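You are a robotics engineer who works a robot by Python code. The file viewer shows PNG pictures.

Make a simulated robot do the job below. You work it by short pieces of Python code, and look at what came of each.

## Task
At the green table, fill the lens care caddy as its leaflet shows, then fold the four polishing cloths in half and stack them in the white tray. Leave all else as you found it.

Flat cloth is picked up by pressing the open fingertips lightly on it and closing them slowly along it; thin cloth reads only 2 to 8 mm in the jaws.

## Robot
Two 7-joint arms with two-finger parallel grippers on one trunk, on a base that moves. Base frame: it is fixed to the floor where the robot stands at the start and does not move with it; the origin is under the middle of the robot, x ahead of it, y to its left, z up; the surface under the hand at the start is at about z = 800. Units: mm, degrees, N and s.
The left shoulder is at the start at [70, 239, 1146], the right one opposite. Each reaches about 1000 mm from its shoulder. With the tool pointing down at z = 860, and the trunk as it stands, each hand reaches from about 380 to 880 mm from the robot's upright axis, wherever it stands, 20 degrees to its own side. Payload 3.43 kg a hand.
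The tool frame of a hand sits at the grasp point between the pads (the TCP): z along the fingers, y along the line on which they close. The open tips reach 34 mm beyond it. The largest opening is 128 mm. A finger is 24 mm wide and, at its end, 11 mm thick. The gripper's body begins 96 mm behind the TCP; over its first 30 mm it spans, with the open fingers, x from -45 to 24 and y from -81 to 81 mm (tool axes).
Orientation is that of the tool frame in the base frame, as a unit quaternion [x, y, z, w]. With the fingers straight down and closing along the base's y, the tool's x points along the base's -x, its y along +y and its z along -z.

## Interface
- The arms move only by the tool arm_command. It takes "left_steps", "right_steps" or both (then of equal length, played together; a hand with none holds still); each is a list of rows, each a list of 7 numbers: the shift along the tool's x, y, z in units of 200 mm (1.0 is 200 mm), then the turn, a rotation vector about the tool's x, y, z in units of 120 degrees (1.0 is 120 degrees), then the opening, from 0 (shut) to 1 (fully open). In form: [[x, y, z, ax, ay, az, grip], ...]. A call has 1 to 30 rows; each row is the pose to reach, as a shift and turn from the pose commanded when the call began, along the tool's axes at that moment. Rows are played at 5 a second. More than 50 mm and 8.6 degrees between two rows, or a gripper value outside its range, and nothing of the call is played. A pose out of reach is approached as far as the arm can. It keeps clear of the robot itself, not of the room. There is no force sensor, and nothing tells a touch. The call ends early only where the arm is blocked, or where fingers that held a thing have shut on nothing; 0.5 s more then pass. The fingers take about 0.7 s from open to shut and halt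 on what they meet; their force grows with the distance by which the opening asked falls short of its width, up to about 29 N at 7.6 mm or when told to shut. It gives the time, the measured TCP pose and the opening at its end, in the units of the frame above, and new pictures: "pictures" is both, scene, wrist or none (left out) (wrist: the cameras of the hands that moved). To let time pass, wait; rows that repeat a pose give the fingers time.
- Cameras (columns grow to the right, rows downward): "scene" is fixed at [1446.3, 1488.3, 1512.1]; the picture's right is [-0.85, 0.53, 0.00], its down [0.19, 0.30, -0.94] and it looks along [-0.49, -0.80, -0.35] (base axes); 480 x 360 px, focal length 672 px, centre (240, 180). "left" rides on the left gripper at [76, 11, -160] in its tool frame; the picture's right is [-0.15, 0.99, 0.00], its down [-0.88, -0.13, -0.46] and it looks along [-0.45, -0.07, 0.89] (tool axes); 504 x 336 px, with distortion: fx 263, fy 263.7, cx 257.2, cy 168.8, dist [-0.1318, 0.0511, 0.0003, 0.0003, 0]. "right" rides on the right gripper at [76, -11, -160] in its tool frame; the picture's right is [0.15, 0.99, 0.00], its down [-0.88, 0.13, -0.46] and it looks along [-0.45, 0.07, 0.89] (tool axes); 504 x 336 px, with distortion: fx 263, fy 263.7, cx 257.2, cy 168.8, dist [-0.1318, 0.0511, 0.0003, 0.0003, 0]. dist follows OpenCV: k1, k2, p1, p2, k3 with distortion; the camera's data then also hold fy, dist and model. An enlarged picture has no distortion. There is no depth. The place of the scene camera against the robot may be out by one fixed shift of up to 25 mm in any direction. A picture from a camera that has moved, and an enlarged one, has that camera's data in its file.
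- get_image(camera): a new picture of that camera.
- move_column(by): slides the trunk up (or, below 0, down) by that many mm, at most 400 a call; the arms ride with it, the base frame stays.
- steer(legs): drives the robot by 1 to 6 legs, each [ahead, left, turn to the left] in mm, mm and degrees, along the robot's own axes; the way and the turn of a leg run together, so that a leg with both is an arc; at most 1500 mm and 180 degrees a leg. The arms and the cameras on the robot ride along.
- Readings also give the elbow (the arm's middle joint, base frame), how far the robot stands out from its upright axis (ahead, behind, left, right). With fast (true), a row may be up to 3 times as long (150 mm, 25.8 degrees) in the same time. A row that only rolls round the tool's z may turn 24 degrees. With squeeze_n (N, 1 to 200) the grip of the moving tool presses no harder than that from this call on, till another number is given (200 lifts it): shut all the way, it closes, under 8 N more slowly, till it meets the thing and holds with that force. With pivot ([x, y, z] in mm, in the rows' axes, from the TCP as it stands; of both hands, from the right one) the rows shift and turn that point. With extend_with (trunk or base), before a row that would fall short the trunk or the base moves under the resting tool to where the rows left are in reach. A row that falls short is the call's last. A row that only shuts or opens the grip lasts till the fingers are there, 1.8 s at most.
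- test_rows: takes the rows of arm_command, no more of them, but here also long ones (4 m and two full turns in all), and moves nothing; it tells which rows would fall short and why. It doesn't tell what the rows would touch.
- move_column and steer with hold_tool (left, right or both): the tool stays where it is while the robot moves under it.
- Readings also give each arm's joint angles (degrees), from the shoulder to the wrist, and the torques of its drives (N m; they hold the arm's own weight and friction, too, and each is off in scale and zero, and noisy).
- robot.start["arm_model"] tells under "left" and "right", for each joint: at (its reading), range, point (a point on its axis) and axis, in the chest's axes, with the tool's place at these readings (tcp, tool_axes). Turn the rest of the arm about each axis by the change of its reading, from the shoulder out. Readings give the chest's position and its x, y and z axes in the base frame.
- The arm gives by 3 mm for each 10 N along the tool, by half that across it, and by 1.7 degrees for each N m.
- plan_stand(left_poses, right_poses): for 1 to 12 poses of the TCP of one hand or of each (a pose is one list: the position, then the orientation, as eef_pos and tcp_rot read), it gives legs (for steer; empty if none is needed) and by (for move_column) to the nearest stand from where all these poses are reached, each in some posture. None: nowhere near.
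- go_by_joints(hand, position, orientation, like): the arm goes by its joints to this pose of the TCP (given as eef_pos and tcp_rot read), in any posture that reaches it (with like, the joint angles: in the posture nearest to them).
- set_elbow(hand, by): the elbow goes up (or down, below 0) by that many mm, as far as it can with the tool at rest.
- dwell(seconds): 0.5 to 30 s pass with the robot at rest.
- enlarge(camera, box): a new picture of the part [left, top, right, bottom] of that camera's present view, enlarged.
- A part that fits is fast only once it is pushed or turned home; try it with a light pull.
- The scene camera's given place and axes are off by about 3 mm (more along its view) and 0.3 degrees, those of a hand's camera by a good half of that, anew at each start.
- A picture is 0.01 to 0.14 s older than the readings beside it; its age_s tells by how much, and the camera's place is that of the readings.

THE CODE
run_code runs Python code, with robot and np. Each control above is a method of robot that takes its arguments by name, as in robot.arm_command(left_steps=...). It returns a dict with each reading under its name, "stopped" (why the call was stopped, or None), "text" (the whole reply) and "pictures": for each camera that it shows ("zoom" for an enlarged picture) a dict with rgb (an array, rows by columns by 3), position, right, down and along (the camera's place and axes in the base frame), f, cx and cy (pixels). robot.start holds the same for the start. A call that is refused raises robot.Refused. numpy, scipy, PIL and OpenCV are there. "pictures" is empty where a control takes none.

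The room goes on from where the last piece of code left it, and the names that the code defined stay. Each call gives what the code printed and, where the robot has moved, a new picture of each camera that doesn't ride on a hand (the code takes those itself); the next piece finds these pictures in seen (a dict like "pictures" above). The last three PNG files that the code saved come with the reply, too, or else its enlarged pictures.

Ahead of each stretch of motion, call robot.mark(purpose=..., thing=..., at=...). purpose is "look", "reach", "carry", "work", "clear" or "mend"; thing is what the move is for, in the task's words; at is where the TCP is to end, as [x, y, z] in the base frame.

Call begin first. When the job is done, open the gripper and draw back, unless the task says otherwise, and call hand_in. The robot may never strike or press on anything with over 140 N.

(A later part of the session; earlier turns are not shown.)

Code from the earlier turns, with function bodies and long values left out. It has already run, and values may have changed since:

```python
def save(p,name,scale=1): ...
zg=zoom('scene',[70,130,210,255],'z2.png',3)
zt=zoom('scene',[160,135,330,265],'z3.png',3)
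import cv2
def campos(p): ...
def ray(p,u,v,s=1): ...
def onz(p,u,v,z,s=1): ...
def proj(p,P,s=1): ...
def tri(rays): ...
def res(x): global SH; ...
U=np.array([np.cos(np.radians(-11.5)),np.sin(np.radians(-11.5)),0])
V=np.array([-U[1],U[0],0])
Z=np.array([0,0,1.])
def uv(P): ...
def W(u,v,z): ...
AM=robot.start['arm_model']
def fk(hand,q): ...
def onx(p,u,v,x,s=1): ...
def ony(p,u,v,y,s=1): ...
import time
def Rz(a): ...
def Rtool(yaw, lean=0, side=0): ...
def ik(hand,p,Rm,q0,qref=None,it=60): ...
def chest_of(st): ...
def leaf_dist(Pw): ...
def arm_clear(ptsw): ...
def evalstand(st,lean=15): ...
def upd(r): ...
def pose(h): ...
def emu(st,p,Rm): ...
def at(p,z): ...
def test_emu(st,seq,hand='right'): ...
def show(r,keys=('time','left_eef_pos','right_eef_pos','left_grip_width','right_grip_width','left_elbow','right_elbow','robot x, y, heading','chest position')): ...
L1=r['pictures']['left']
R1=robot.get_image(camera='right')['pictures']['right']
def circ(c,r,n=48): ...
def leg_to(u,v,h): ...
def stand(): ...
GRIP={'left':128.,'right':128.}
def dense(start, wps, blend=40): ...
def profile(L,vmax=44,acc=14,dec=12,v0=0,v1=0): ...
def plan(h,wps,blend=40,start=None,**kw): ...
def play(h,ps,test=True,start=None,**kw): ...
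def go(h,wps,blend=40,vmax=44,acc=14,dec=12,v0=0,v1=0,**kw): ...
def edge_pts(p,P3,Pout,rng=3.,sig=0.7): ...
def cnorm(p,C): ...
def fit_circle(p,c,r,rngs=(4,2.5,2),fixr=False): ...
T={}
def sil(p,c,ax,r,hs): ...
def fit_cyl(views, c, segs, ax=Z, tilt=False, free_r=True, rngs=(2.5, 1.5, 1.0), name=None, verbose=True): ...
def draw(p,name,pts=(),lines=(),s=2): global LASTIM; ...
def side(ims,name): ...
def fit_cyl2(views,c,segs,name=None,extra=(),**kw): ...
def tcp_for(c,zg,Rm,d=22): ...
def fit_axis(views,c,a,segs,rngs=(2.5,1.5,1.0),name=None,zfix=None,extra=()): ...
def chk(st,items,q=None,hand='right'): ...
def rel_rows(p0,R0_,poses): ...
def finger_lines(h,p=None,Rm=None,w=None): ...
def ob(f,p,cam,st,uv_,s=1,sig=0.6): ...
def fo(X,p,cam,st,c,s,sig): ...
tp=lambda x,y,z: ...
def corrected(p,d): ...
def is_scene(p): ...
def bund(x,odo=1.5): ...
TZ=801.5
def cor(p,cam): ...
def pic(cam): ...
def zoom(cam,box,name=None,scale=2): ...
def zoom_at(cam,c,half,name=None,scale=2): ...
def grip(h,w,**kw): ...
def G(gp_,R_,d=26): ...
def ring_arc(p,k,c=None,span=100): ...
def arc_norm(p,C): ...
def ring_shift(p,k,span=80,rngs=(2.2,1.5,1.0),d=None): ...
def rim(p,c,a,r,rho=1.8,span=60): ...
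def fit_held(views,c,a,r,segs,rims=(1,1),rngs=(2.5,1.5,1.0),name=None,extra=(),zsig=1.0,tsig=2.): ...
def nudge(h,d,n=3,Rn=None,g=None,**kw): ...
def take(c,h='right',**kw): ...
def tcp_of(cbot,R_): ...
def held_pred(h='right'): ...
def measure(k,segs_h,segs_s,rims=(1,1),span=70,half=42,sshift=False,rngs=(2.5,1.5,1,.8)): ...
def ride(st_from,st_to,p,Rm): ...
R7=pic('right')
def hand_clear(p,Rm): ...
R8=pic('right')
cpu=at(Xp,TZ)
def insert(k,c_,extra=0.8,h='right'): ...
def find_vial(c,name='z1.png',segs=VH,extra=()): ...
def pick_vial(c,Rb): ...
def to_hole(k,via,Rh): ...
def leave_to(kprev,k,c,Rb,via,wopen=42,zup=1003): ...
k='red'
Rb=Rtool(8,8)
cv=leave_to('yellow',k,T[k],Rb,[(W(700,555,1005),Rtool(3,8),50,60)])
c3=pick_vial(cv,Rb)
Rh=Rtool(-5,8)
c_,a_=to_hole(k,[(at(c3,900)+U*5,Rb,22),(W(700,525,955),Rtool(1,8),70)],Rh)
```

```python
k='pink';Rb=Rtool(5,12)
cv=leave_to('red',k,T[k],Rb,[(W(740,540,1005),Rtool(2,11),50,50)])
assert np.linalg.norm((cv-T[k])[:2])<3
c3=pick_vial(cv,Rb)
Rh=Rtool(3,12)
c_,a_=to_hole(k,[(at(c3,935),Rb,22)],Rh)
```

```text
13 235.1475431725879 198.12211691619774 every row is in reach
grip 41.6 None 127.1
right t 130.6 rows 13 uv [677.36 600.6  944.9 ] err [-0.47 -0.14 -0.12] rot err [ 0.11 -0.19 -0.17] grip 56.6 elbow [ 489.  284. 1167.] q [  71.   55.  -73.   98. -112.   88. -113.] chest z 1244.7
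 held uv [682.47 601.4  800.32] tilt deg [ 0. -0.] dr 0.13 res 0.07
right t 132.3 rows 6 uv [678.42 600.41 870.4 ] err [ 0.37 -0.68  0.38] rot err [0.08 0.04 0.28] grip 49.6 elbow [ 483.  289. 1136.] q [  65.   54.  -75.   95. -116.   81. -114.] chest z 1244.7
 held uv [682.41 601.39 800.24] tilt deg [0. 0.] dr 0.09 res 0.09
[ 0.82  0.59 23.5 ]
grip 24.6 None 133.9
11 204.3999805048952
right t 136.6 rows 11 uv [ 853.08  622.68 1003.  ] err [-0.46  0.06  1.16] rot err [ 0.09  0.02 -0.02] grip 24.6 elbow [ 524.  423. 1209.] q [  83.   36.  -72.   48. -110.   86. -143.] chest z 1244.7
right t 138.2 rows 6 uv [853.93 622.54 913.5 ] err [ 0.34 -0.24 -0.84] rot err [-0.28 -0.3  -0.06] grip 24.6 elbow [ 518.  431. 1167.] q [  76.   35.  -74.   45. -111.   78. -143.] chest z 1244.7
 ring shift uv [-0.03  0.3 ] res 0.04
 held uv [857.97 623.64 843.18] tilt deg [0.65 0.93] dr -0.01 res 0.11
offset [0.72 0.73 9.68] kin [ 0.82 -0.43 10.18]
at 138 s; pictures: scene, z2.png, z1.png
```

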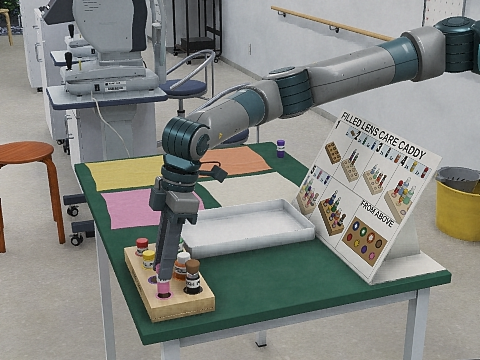

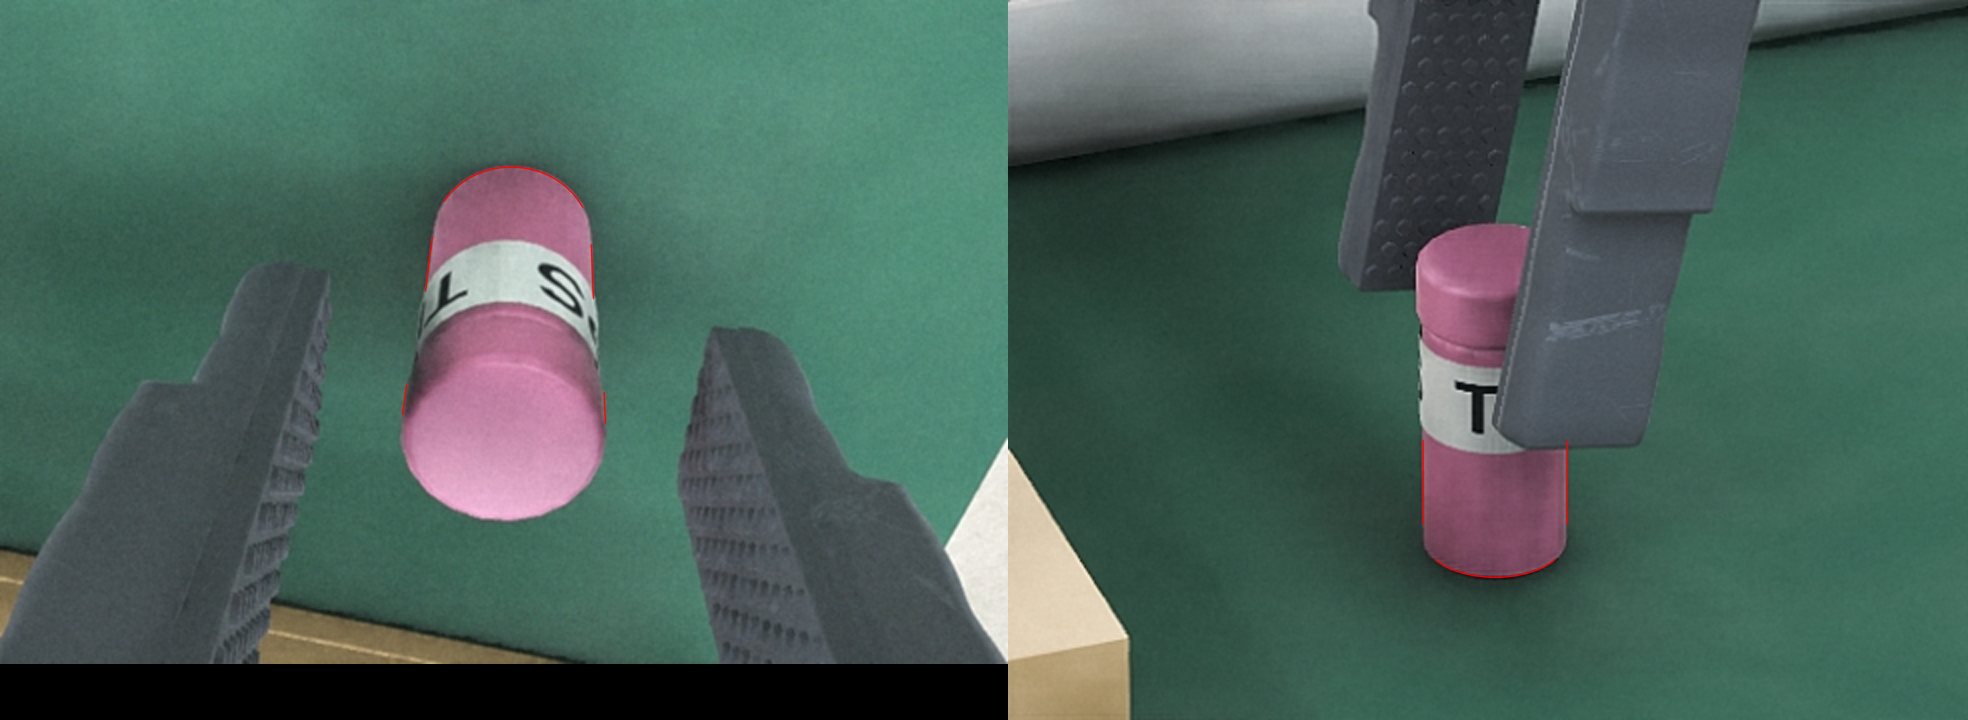

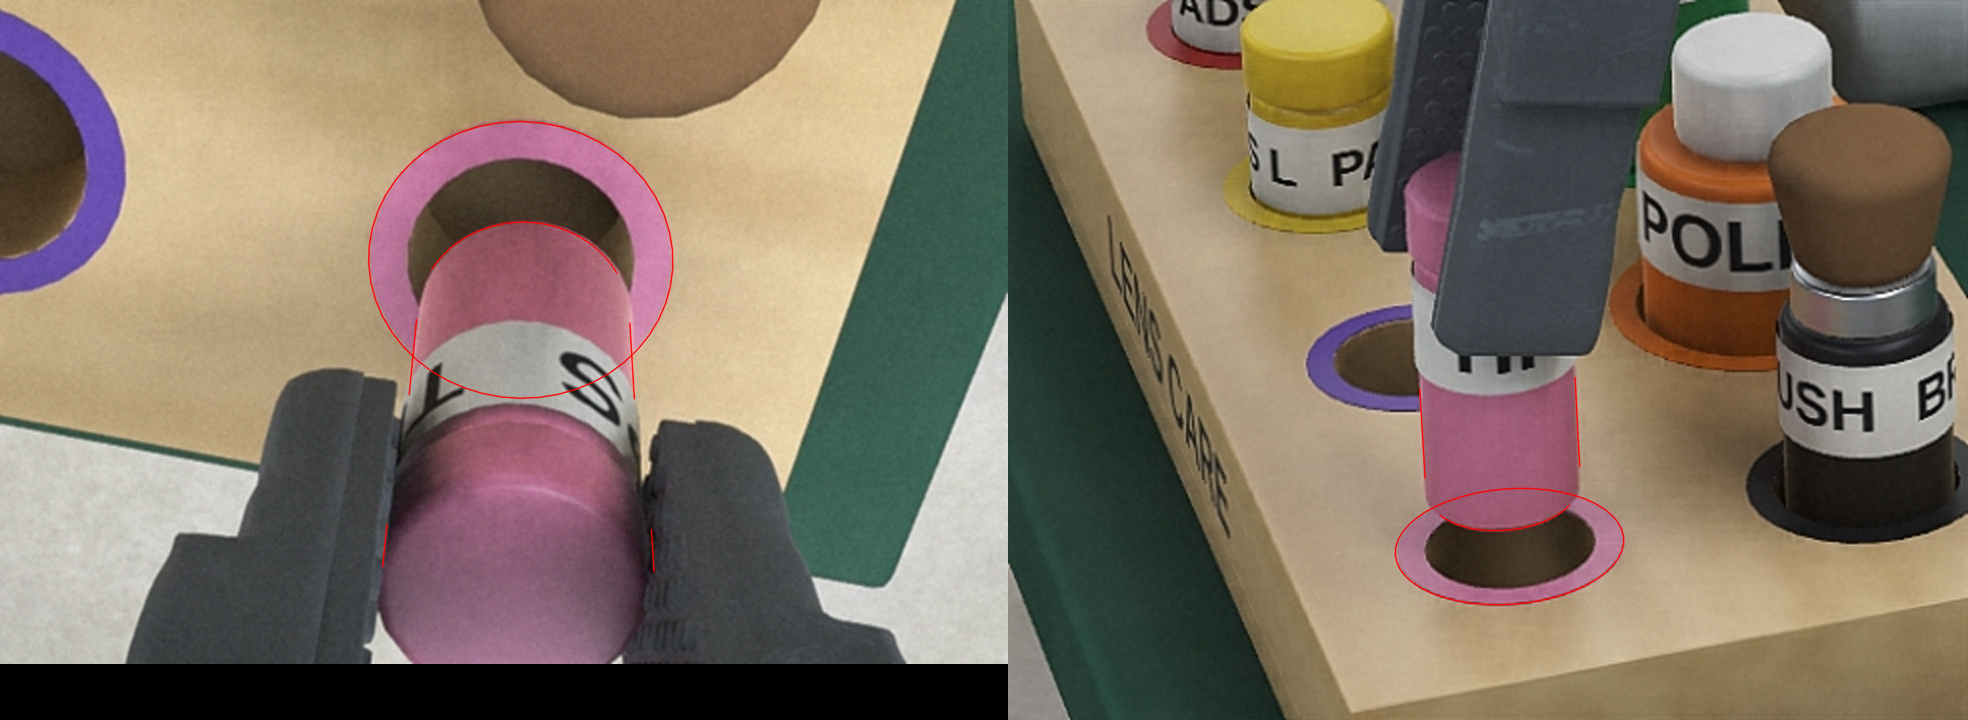

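```python
insert(k,c_+(a_*8)*[1,1,0],extra=0.5)
Rb=Rtool(-55,14);pb=tcp_for(cpu,TZ+47,Rb);p,Rm=pose('right')
print(robot.test_rows(right_steps=rel_rows(p,Rm,[(at(p,1003),Rm,42),(W(690,290,1005),Rtool(-15,13),50),(W(490,-10,985),Rtool(-38,14),54),(pb+[0,0,75],Rb,56),(pb,Rb,56)]))['text'])
```

```text
right t 140.7 rows 10 uv [853.36 620.8  880.1 ] err [ 0.07 -0.92  0.68] rot err [0. 0. 0.] grip 24.6 elbow [ 515.  437. 1151.] q [  74.   34.  -74.   43. -112.   75. -144.] chest z 1244.7
dtorque [-0.69  0.89 -0.64 -0.47  0.17 -0.07 -0.12] bottom z 809.7751348286583
 ring shift uv [-0.01  0.37] res 0.05
every row is in reach
at 141 s; pictures: scene, z1.png
```

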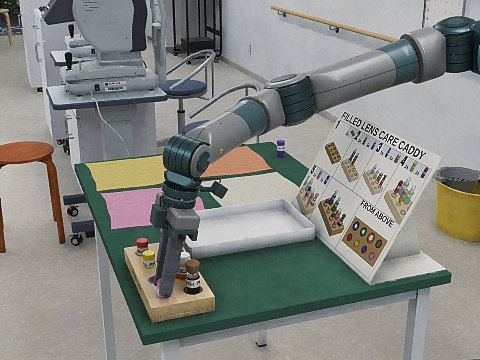

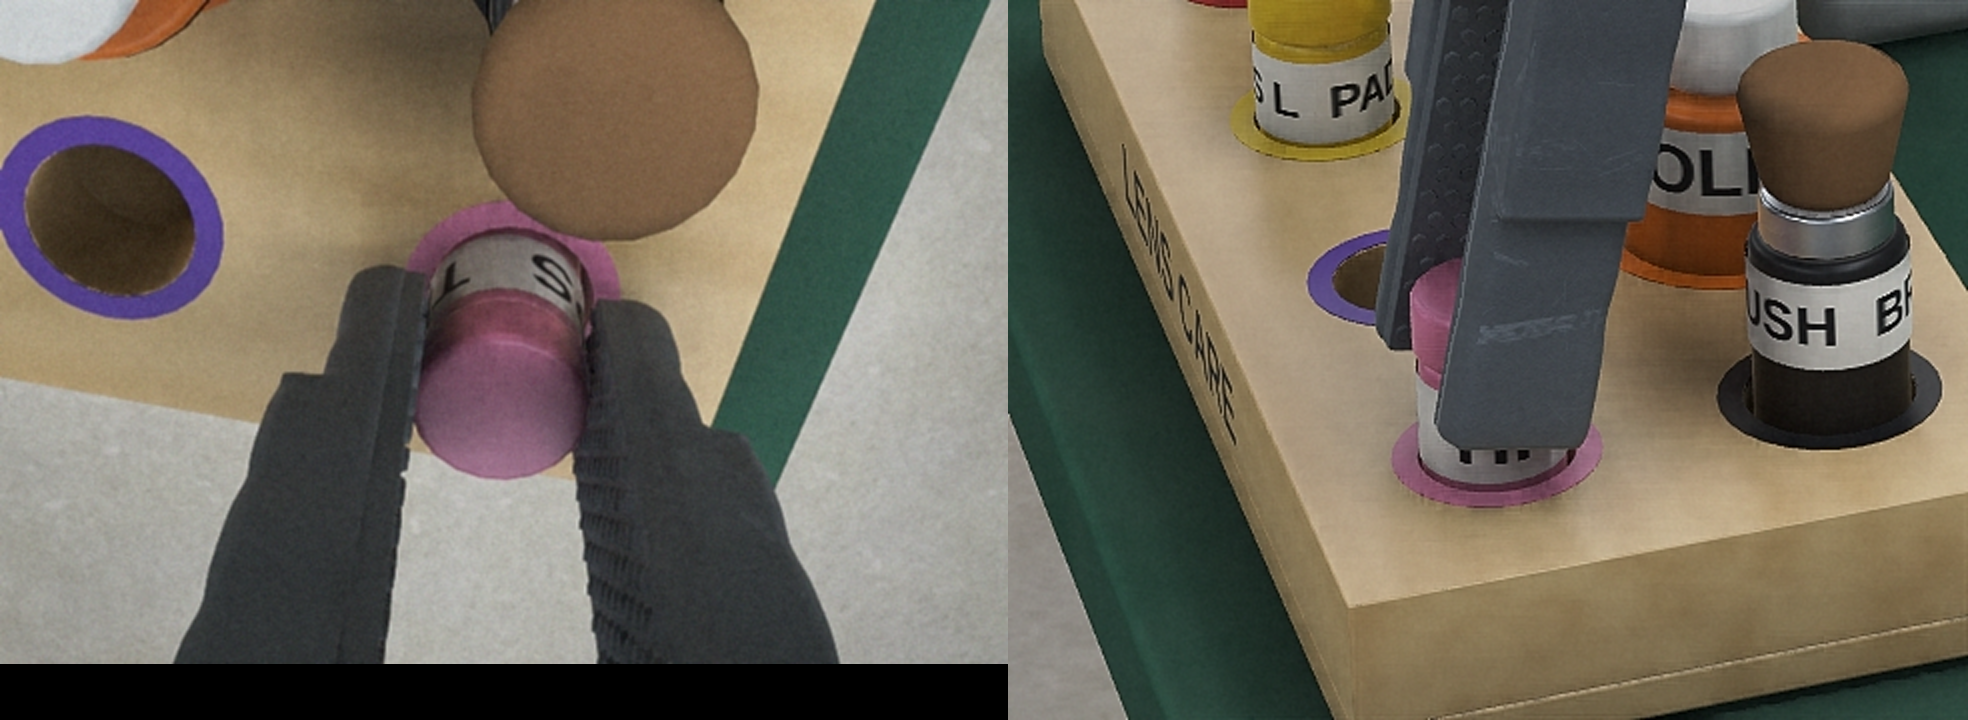

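```python
k='purple'
cv=leave_to('pink',k,cpu,Rb,[(W(690,290,1005),Rtool(-15,13),50,130),(W(490,-10,985),Rtool(-38,14),54,100)])
print(uv(cpu),uv(cv));R10=pic('right');save(R10,'r.png',2)
```

```text
30 192.67723847081402 287.43644909404577 every row is in reach
grip 42.6 None 141.2
right t 148.5 rows 30 uv [ 267.99 -148.04  945.2 ] err [-1.66  1.96  0.35] rot err [-0.01 -0.   -0.08] grip 54.4 elbow [ -37.   39. 1320.] q [  75.  143. -107.   96.  -90.   52. -141.] chest z 1245.6
 held uv [ 273.28 -155.28  802.52] tilt deg [-0. -0.] dr -0.05 res 0.07
[ 273.07 -153.99  801.5 ] [ 273.28 -155.28  802.52]
at 148 s; pictures: scene, z1.png, r.png
```

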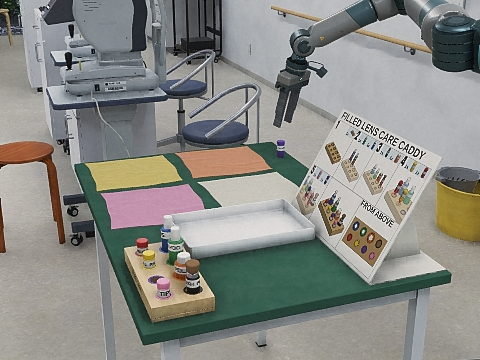

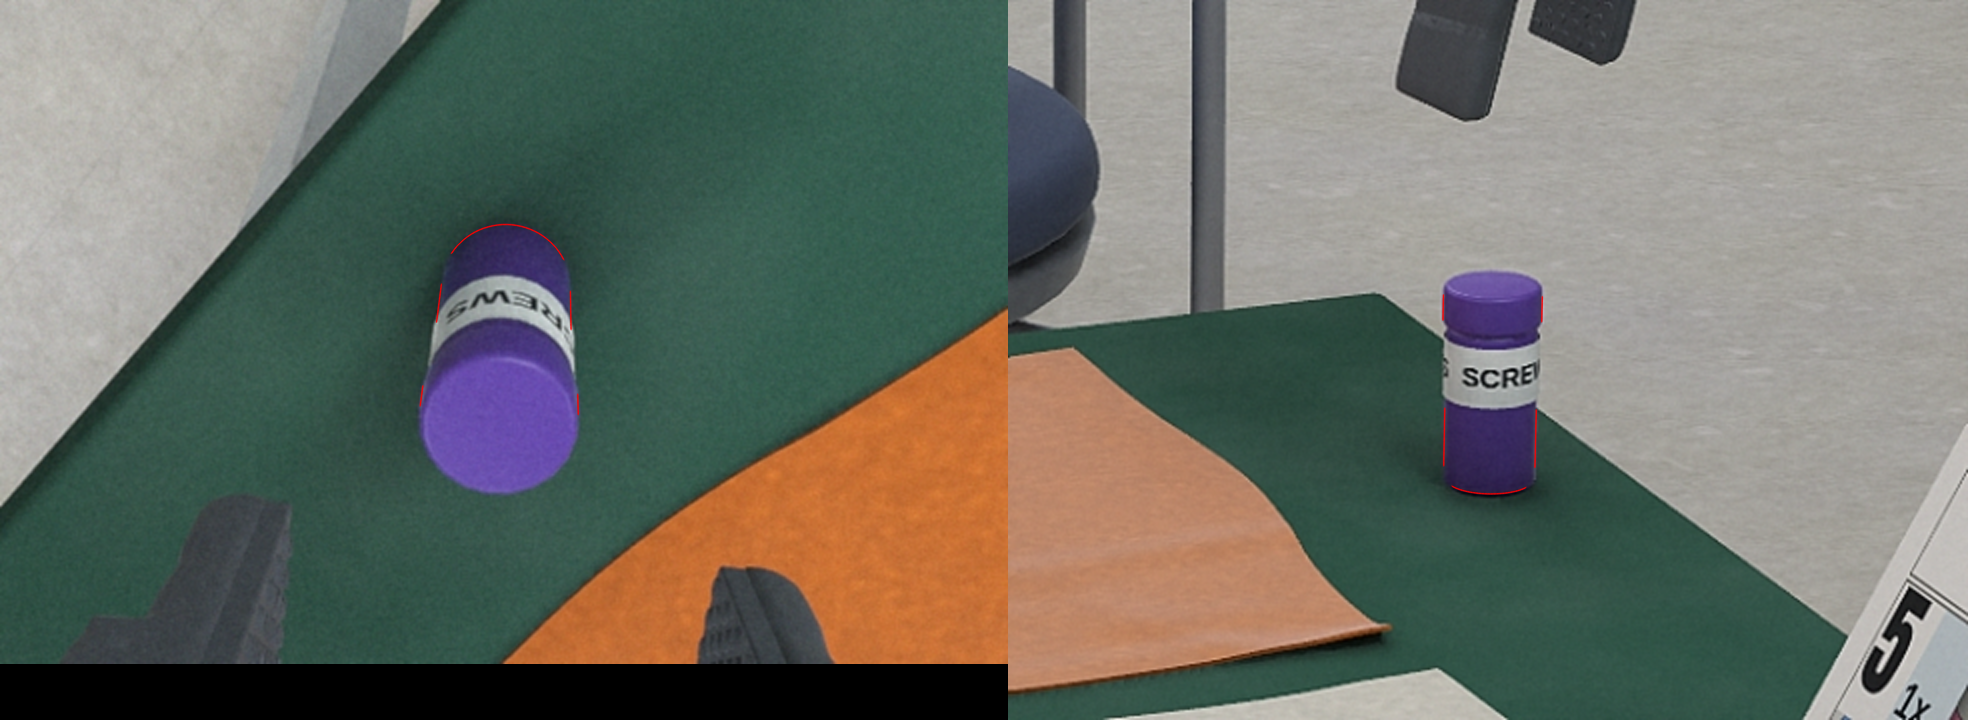

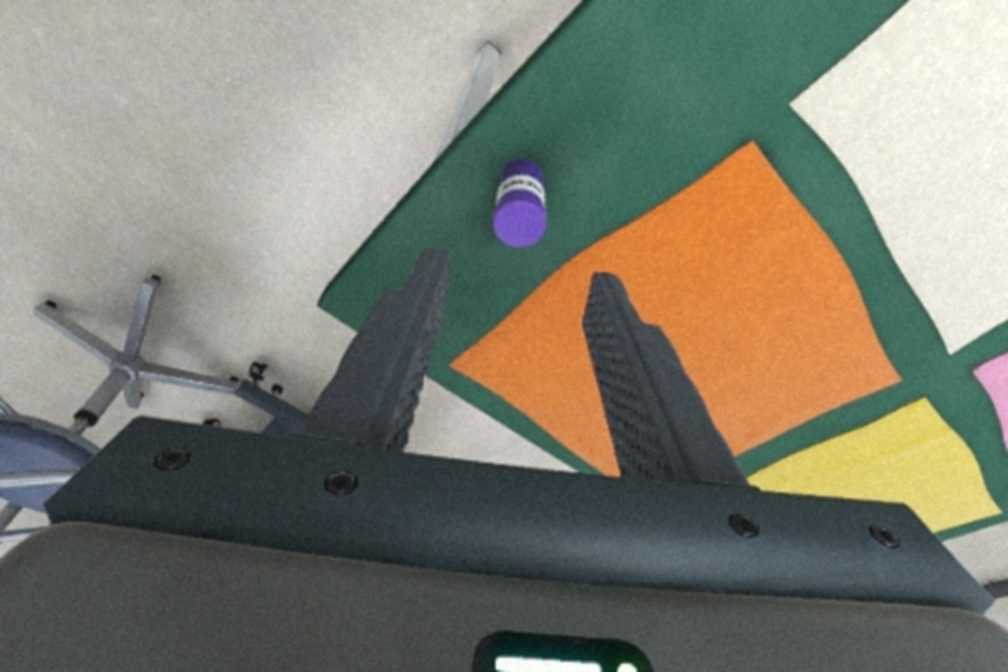

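```python
c3=pick_vial(cv,Rb)
Rh=Rtool(0,14)
c_,a_=to_hole(k,[(at(c3,865)+U*12,Rb,22),(W(490,-10,920),Rtool(-38,14),100),(W(700,290,965),Rtool(-14,14),120),(W(825,510,960),Rtool(-2,14),40)],Rh)
```

```text
right t 150.7 rows 6 uv [ 269.77 -150.74  869.8 ] err [-0.41  0.27 -0.05] rot err [ 0.08 -0.07 -0.07] grip 48.6 elbow [  -9.   27. 1293.] q [  78.  139. -118.   92.  -92.   43. -139.] chest z 1244.8
 held uv [ 273.1  -155.24  802.51] tilt deg [ 0. -0.] dr -0.09 res 0.06
[-0.54  0.12 21.04]
grip 24.6 None 152.3
26 190.90967908546105
right t 158.6 rows 26 uv [850.55 559.91 996.5 ] err [-0.13  1.12 -2.26] rot err [-0.46 -0.03  0.12] grip 24.6 elbow [ 516.  364. 1188.] q [  78.   44.  -65.   58. -116.   88. -140.] chest z 1245.3
right t 160.3 rows 6 uv [850.49 558.68 911.2 ] err [-0.43 -0.08 -0.06] rot err [ 0.01 -0.08  0.06] grip 24.6 elbow [ 509.  368. 1150.] q [  71.   43.  -66.   55. -116.   79. -140.] chest z 1245.3
 ring shift uv [0.23 0.27] res 0.04
 held uv [858.2  558.95 841.62] tilt deg [0.96 1.39] dr -0.04 res 0.1
offset [1.35 0.11 8.12] kin [-0.32 -0.13 10.95]
at 160 s; pictures: scene, z2.png, z1.png
```

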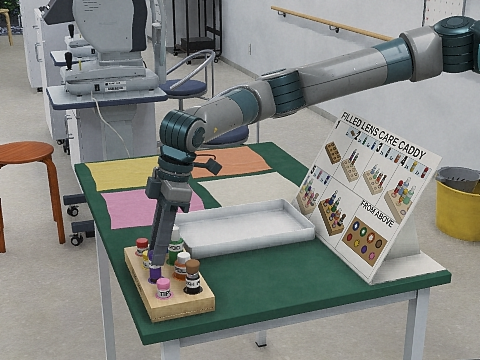

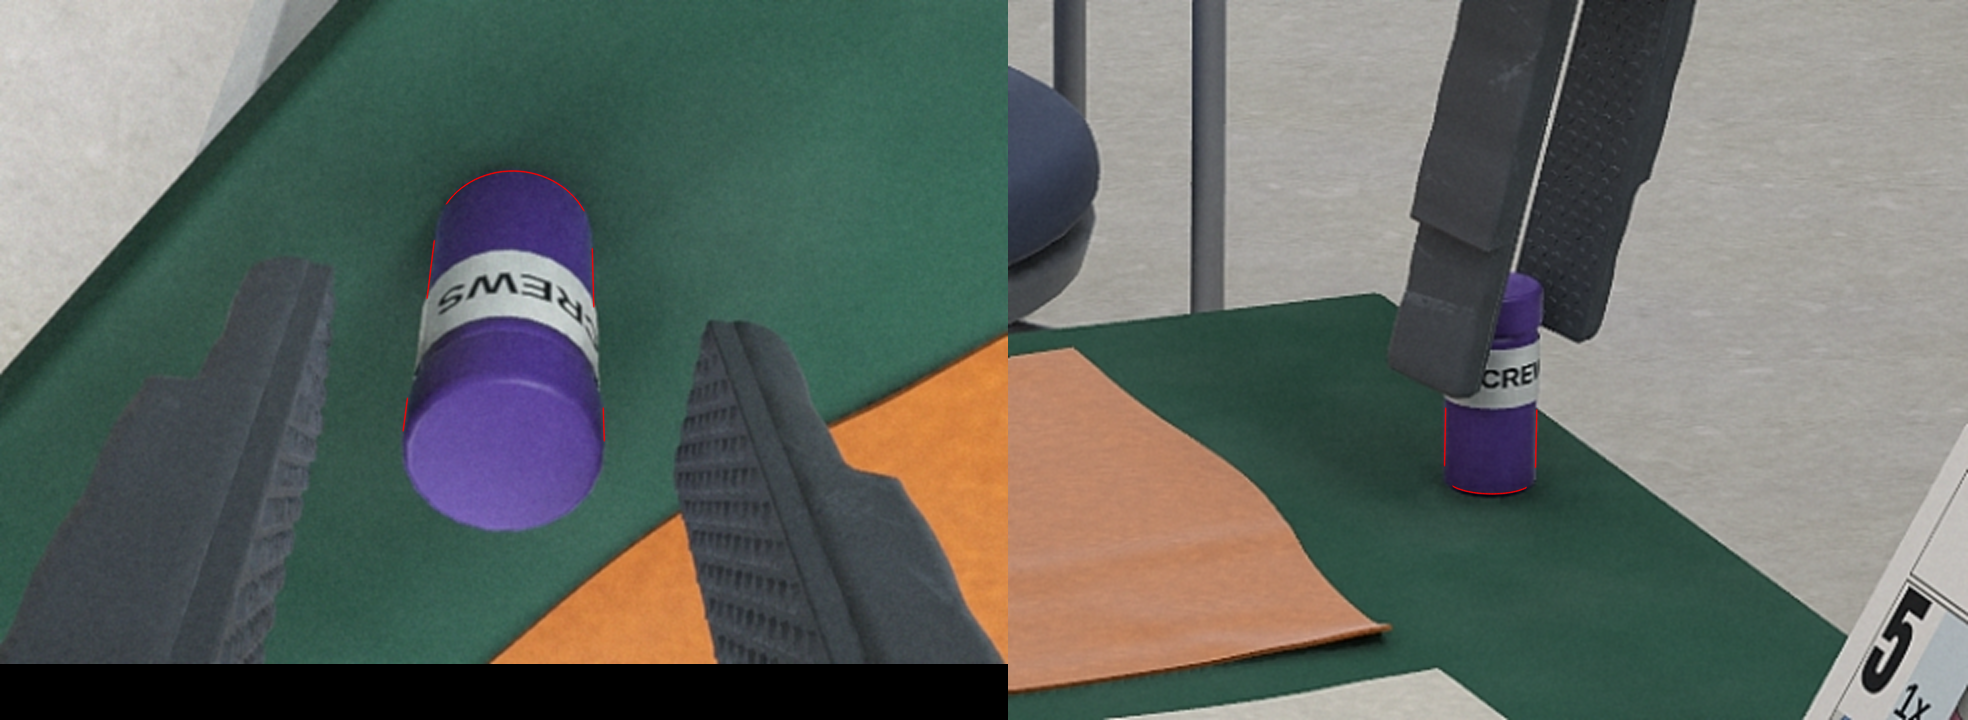

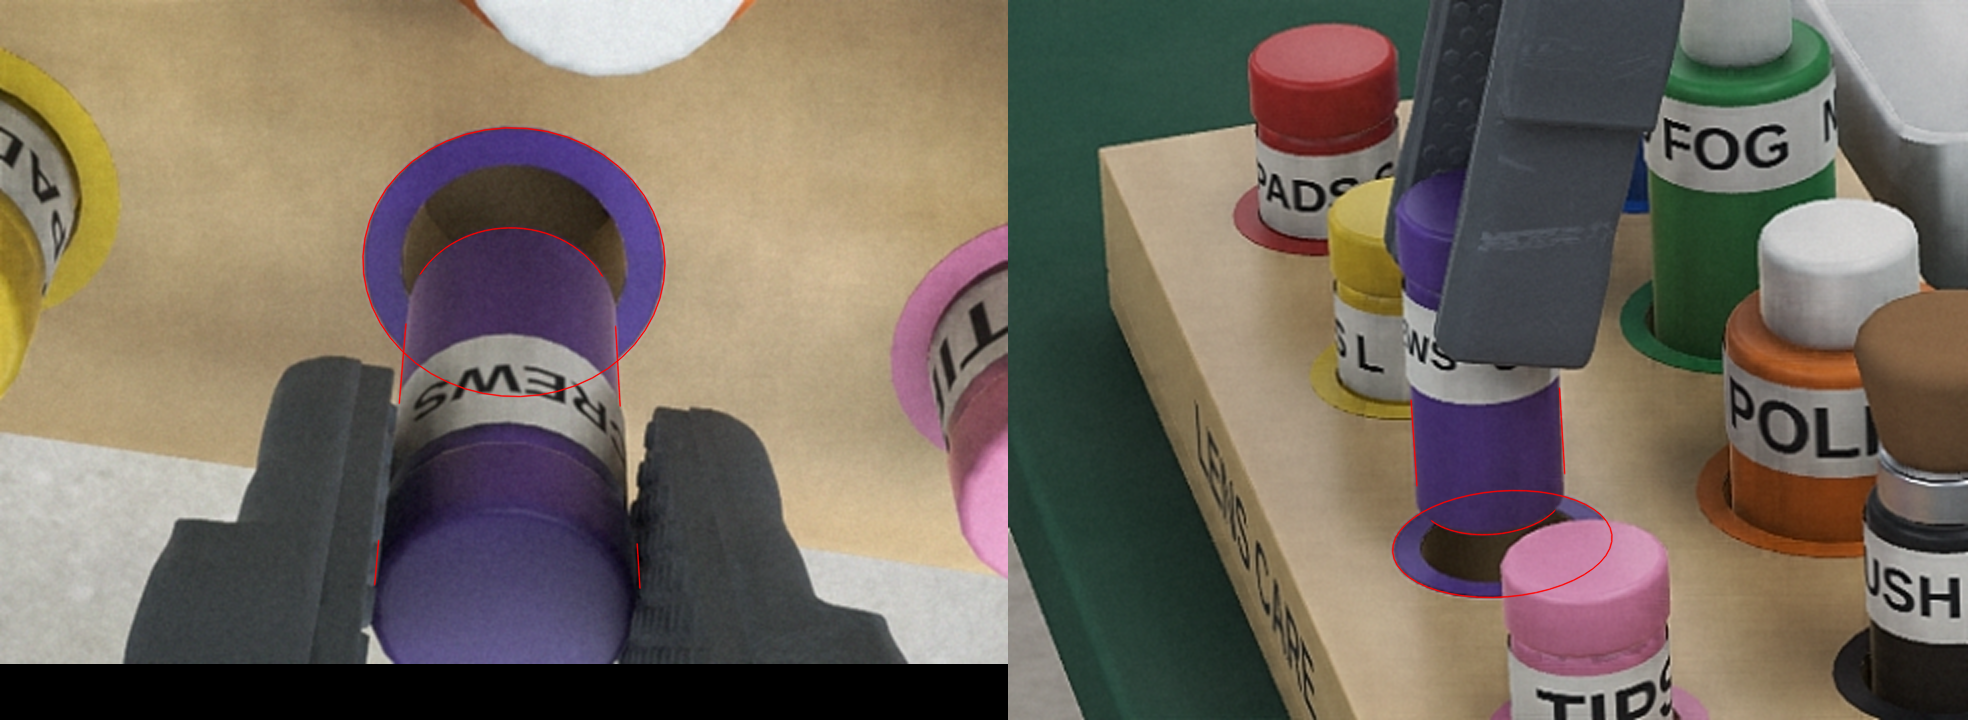

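```python
insert(k,c_+(a_*8)*[1,1,0],extra=0.5)
```

```text
right t 162.7 rows 10 uv [848.98 558.57 879.3 ] err [0.02 0.21 0.62] rot err [0. 0. 0.] grip 24.6 elbow [ 506.  371. 1136.] q [  69.   42.  -67.   54. -117.   76. -140.] chest z 1245.4
dtorque [-0.66  1.22 -0.02 -0.29  0.    0.01 -0.09] bottom z 809.7151089323604
 ring shift uv [0.   0.29] res 0.07
at 163 s; pictures: scene, z1.png
```

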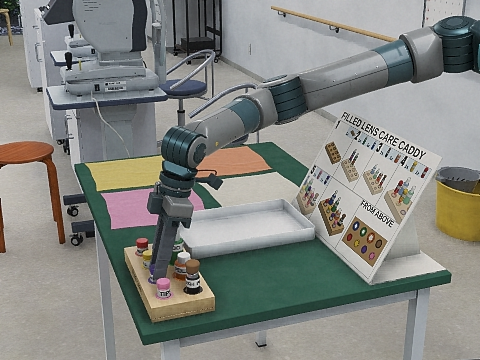

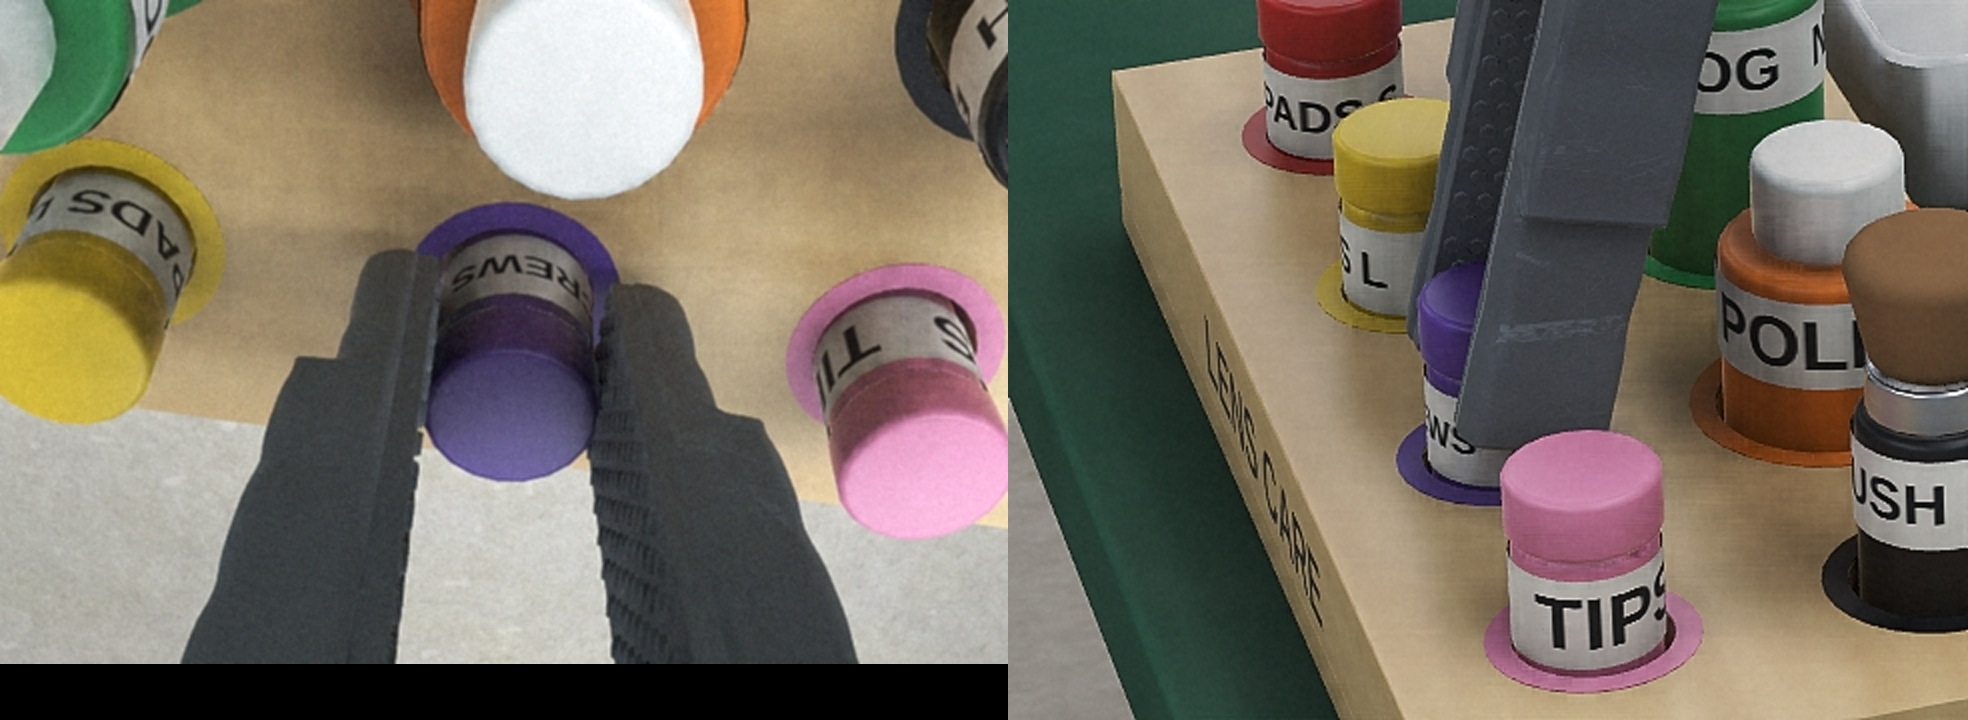

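```python
def ortho(p,box,z,s=1.5,grid=50):
    # box=(u0,u1,v0,v1); picture: up=+u, left=+v (as the robot sees it)
    u0,u1,v0,v1=box;us=u1-(np.arange(int((u1-u0)*s))+.5)/s;vs_=v1-(np.arange(int((v1-v0)*s))+.5)/s
    UU,VV=np.meshgrid(us,vs_,indexing='ij');Pw=UU[...,None]*U+VV[...,None]*V+z*Z
    x=proj(p,Pw.reshape(-1,3)).reshape(*UU.shape,2)-.5
    rel=(Pw-campos(p));w=rel@p['along'];bad=(w<1)|(np.hypot(rel@p['right'],rel@p['down'])>1.6*w);x[bad]=-10
    im=cv2.remap(p['rgb'],x[...,0].astype(np.float32),x[...,1].astype(np.float32),cv2.INTER_CUBIC).copy()
    if grid:
        for u in range(int(np.ceil(u0/grid))*grid,int(u1)+1,grid):
            for v in range(int(np.ceil(v0/grid))*grid,int(v1)+1,grid):
                cv2.drawMarker(im,(int((v1-v)*s),int((u1-u)*s)),(255,0,0),cv2.MARKER_CROSS,5,1)
            cv2.putText(im,str(u),(2,int((u1-u)*s)+4),0,.4,(255,255,255),1)
        for v in range(int(np.ceil(v0/grid))*grid,int(v1)+1,grid): cv2.putText(im,str(v),(int((v1-v)*s)-12,12),0,.4,(255,255,255),1)
    return im
side([ortho(cor(zg,'scene'),(580,930,-340,260),803,1.6),ortho(cor(R7,'right'),(580,930,-340,260),803,1.6)],'z1.png')
side([ortho(cor(zt,'scene'),(300,650,-340,260),803,1.6),ortho(R8,(300,650,-340,260),803,1.6)],'z2.png')
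side([ortho(cor(L1,'left'),(400,800,200,480),833,2),ortho(cor(zt,'scene'),(400,800,200,480),833,2),ortho(cor(R1,'right'),(400,800,200,480),833,2)],'z3.png')
```

```text
at 163 s; pictures: z1.png, z2.png, z3.png
```

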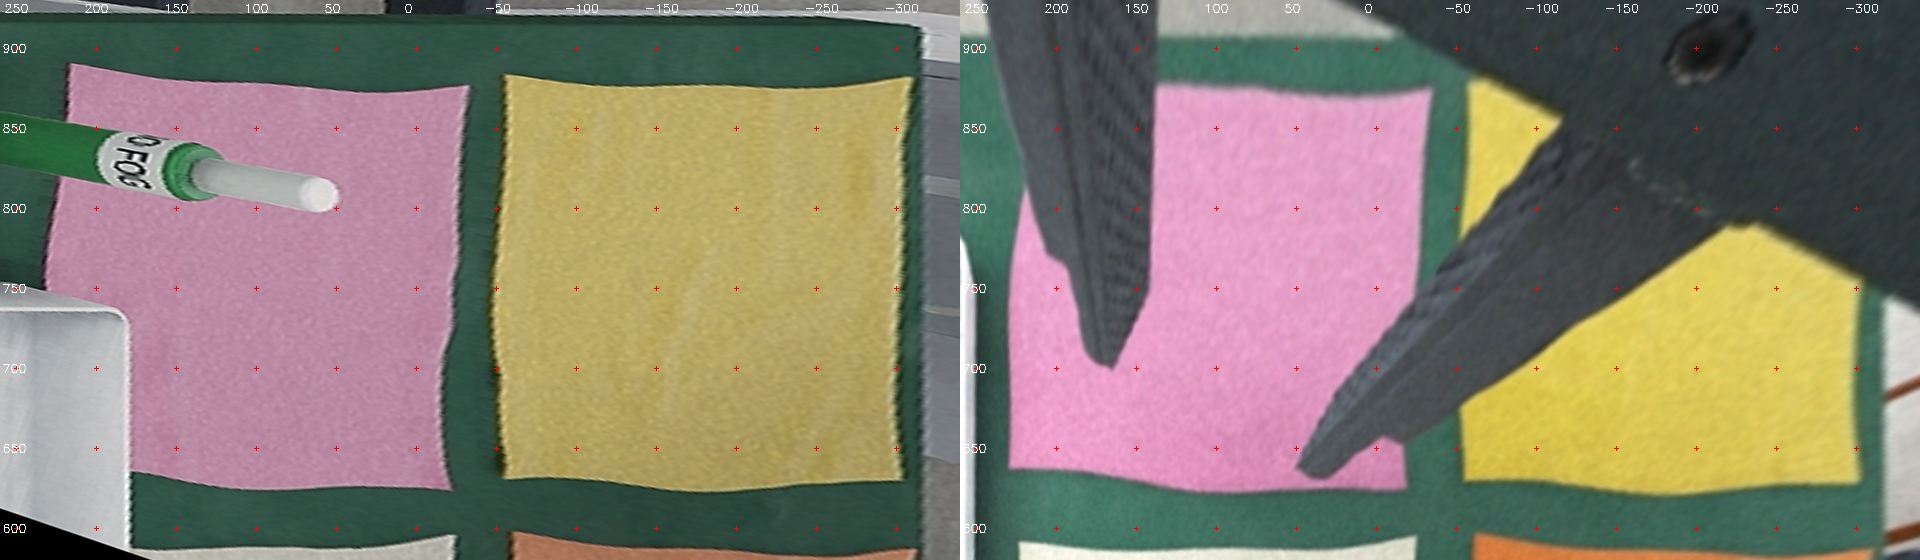

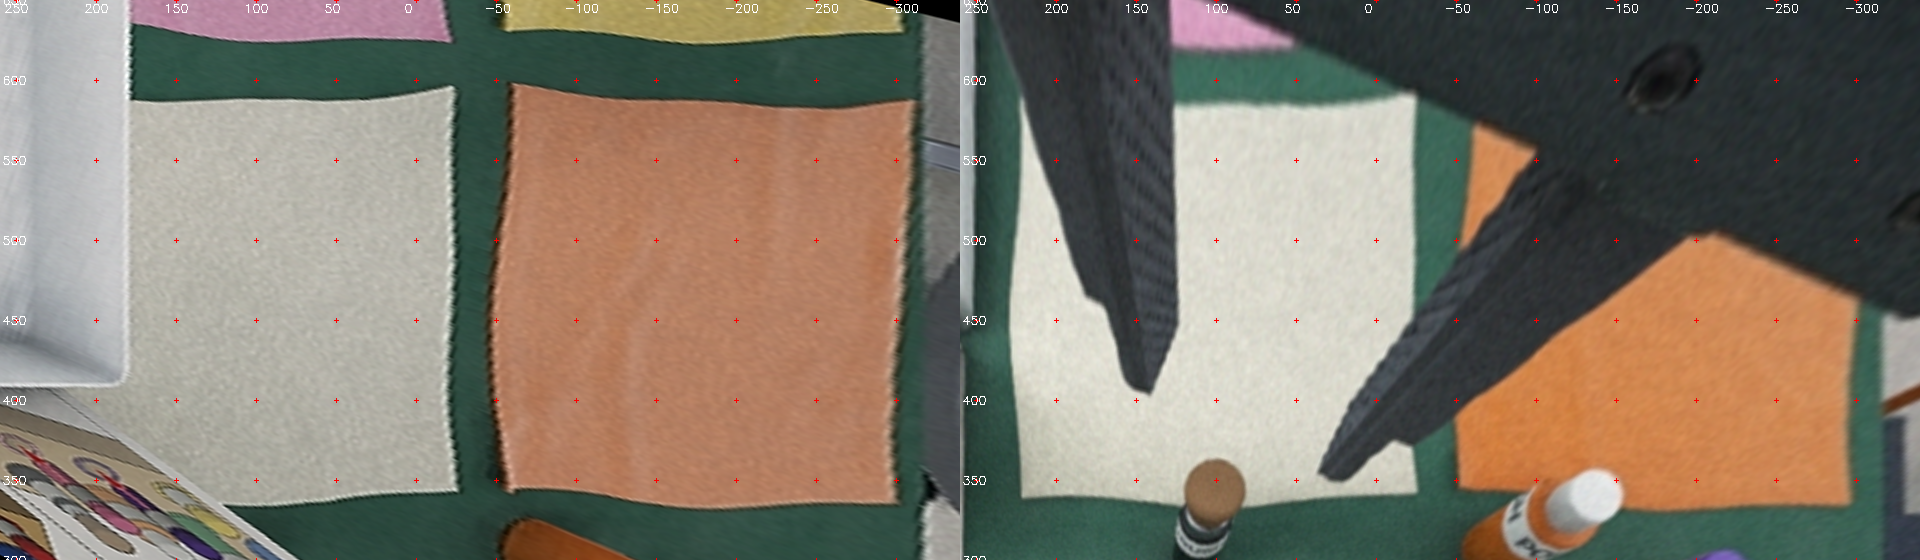

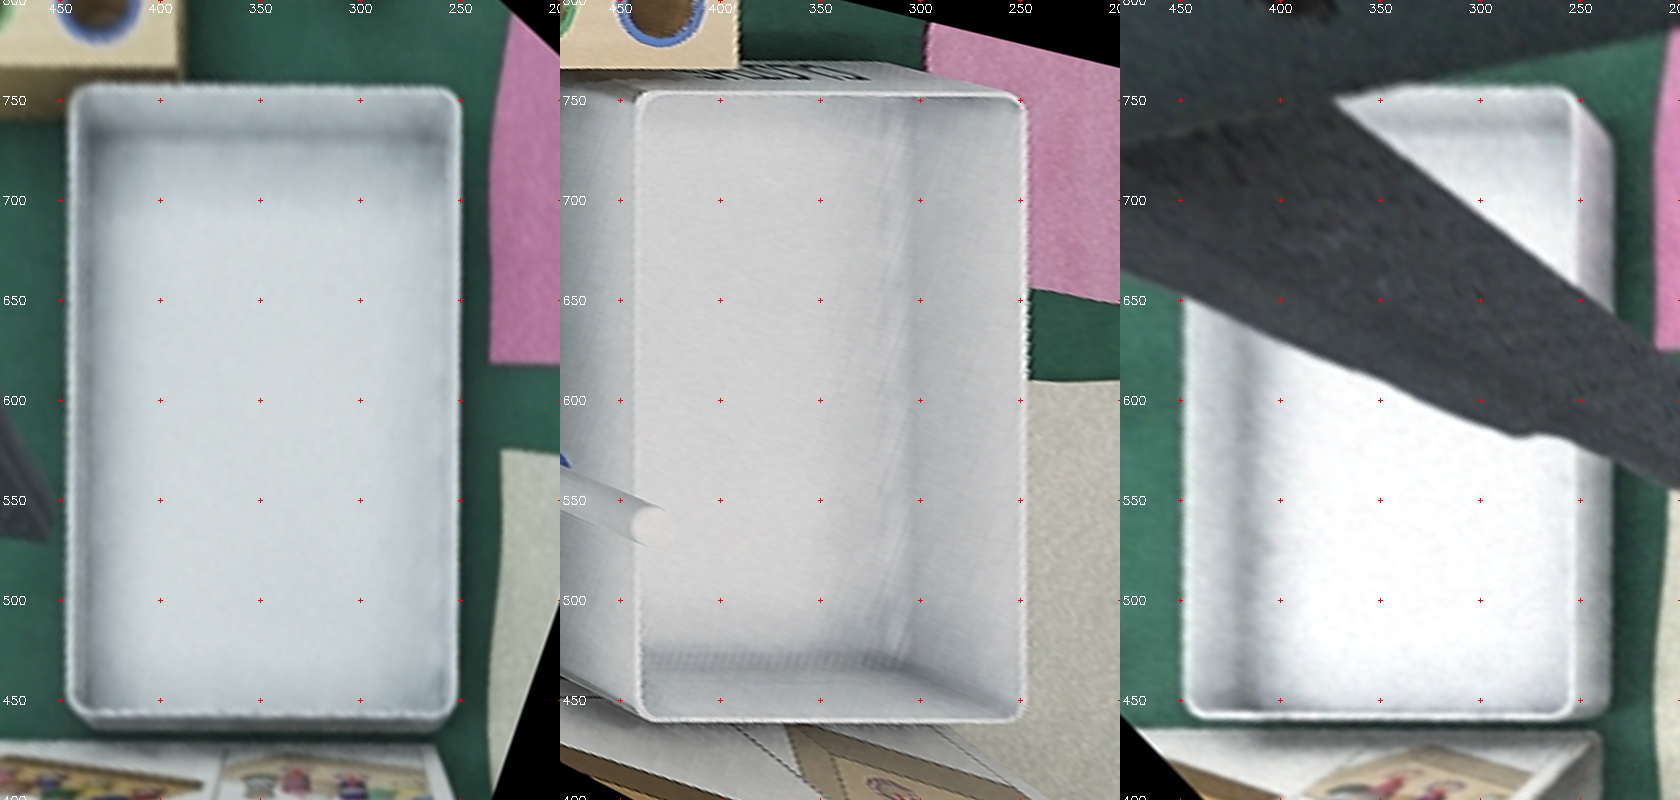

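```python
QR0=np.array([75,50,-80,100,-100,80,-60.]);QL0=np.array([85,50,-90,110,100,-85,20.])
def seg_d(a,b,c,d):
    s=np.linspace(0,1,12)[:,None];A=a+s*(b-a);Bq=c+s*(d-c);return np.linalg.norm(A[:,None]-Bq[None],axis=2).min()
def two(st,pl,Rl,pr,Rr,ql=QL0,qr=QR0):
    c,Rc=chest_of(st);o=[]
    for h,p,Rm,q0 in (('left',pl,Rl,ql),('right',pr,Rr,qr)):
        q,e,pts=ik(h,Rc.T@(p-c),Rc.T@Rm,q0,qref=q0,it=32);rg=np.array(AM[h]['range']);mg=np.minimum(q-rg[:,0],rg[:,1]-q);mg[3]=min(q[3]-15,144-q[3])
        o.append((q,e,mg.min() if e<2 else -e,pts@Rc.T+c))
    a,b=o[0][3],o[1][3]
    d=min(seg_d(a[i],a[j],b[k],b[l]) for i,j in((1,3),(3,5)) for k,l in((1,3),(3,5)))
    return o[0][2],o[1][2],d,min(arm_clear(a),arm_clear(b)),o[0][0],o[1][0]
CC=dict(cream=(463,102),pink=(752,100),orange=(462,-177),yellow=(752,-177));TC=(598.5,348);HS=98
def pair(c,ang,z,side_=0):
    # ang: direction (table frame) from left hand to right hand; tool yaw equals ang
    d=np.cos(np.radians(ang))*U+np.sin(np.radians(ang))*V;m=W(c[0],c[1],z);R_=Rtool(ang,0,side_)
    return m-d*HS,R_,m+d*HS,R_
def chest_ok(st):
    c,Rc=chest_of(st);P_=np.array([[125,y,z] for y in np.linspace(-150,150,9) for z in(-190,-100)])@Rc.T+c
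    return leaf_dist(P_).min(),min(np.hypot(st[0]-275,st[1]-637),np.hypot(st[0]-284,st[1]+264))
print(uv(Rtool(0,0,30)[:,2]))
t=time.time()
for st in [(100,100,0,100),(100,160,0,100),(100,220,0,100),(80,140,15,100),(60,200,15,100),(80,80,15,100),(100,280,0,100)]:
    print(st,np.round(chest_ok(st)))
    for nm,pr_ in [('tray v395',pair((598,395),0,845)),('tray tilt',pair((598,412),0,840,-30)),('tray v300',pair((598,300),0,845))]+[(k+' v',pair(c,-90,836)) for k,c in CC.items()]+[(k+' u',pair(c,0,836)) for k,c in CC.items() if k in('cream','pink')]:
        o=two(st,*pr_);print('    ',nm,np.round(o[:4]),end=';')
    print()
print(time.time()-t)
```

```text
[-0.    0.5  -0.87]
(100, 100, 0, 100) [ 53. 408.]
     tray v395 [  11. -172.  257.   51.];     tray tilt [  21. -494.  426.   42.];     tray v300 [ 10.   9. 181.  58.];     cream v [ 10.  10. 196.  68.];     pink v [ 37.  36. 196.  84.];     orange v [ 14.   9. 196.  74.];     yellow v [  7.  38. 196.  80.];     cream u [  7.  33. 166.  43.];     pink u [ 34.  22. 123.  79.];
(100, 160, 0, 100) [ 52. 462.]
     tray v395 [ 10.   3. 176.  55.];     tray tilt [  17. -422.  385.   42.];     tray v300 [ 12.  18. 185.  62.];     cream v [ 14.   7. 196.  73.];     pink v [ 37.  36. 196.  85.];     orange v [  6.  14. 196.  70.];     yellow v [-155.   38.  292.   77.];     cream u [ 15.  27. 163.  46.];     pink u [ 31.  30. 124.  79.];
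(100, 220, 0, 100) [ 52. 452.]
     tray v395 [ 11.  13. 183.  60.];     tray tilt [  14. -288.  313.   32.];     tray v300 [ 16.  26. 186.  66.];     cream v [ 21.   5. 196.  75.];     pink v [ 31.  36. 196.  84.];     orange v [-24.  20. 205.  62.];     yellow v [-308.   39.  399.   76.];     cream u [ 17.  24. 165.  48.];     pink u [ 23.  33. 120.  79.];
(80, 140, 15, 100) [ 96. 453.]
     tray v395 [ 24.  21. 188.  30.];     tray tilt [  31. -125.  233.   -7.];     tray v300 [ 25.  35. 192.  41.];     cream v [ 26.   1. 196.  51.];     pink v [ 16.  36. 196.  62.];     orange v [-67.  10. 228.  27.];     yellow v [-445.   42.  426.   50.];     cream u [ 18.  21. 185.  20.];     pink u [ 14.  38. 146.  56.];
(60, 200, 15, 100) [100. 487.]
     tray v395 [ 28.  30. 188.  34.];     tray tilt [ 31. -53. 180.  10.];     tray v300 [ 31.  36. 190.  42.];     cream v [ 24.   2. 196.  49.];     pink v [  4.  37. 196.  56.];     orange v [-201.   18.  307.    3.];     yellow v [-483.   43.  426.   47.];     cream u [ 11.  20. 188.  15.];     pink u [  4.  38. 131.  49.];
(80, 80, 15, 100) [112. 400.]
     tray v395 [ 25.  10. 181.  21.];     tray tilt [  35. -186.  269.  -13.];     tray v300 [ 24.  27. 191.  34.];     cream v [ 22.   4. 196.  47.];     pink v [ 23.  36. 196.  63.];     orange v [  3.   4. 196.  43.];     yellow v [-309.   41.  426.   54.];     cream u [ 15.  26. 187.  19.];     pink u [ 21.  38. 149.  57.];
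(100, 280, 0, 100) [ 52. 398.]
     tray v395 [ 14.  22. 186.  64.];     tray tilt [ 13. -40. 193.  26.];     tray v300 [ 21.  34. 186.  70.];     cream v [ 26.   5. 196.  76.];     pink v [ 23.  37. 196.  83.];     orange v [-162.   27.  274.   51.];     yellow v [-375.   39.  426.   75.];     cream u [ 10.  21. 169.  48.];     pink u [ 15.  30. 113.  77.];
0.8936753273010254
at 163 s; pictures: none, as the robot has not moved
```

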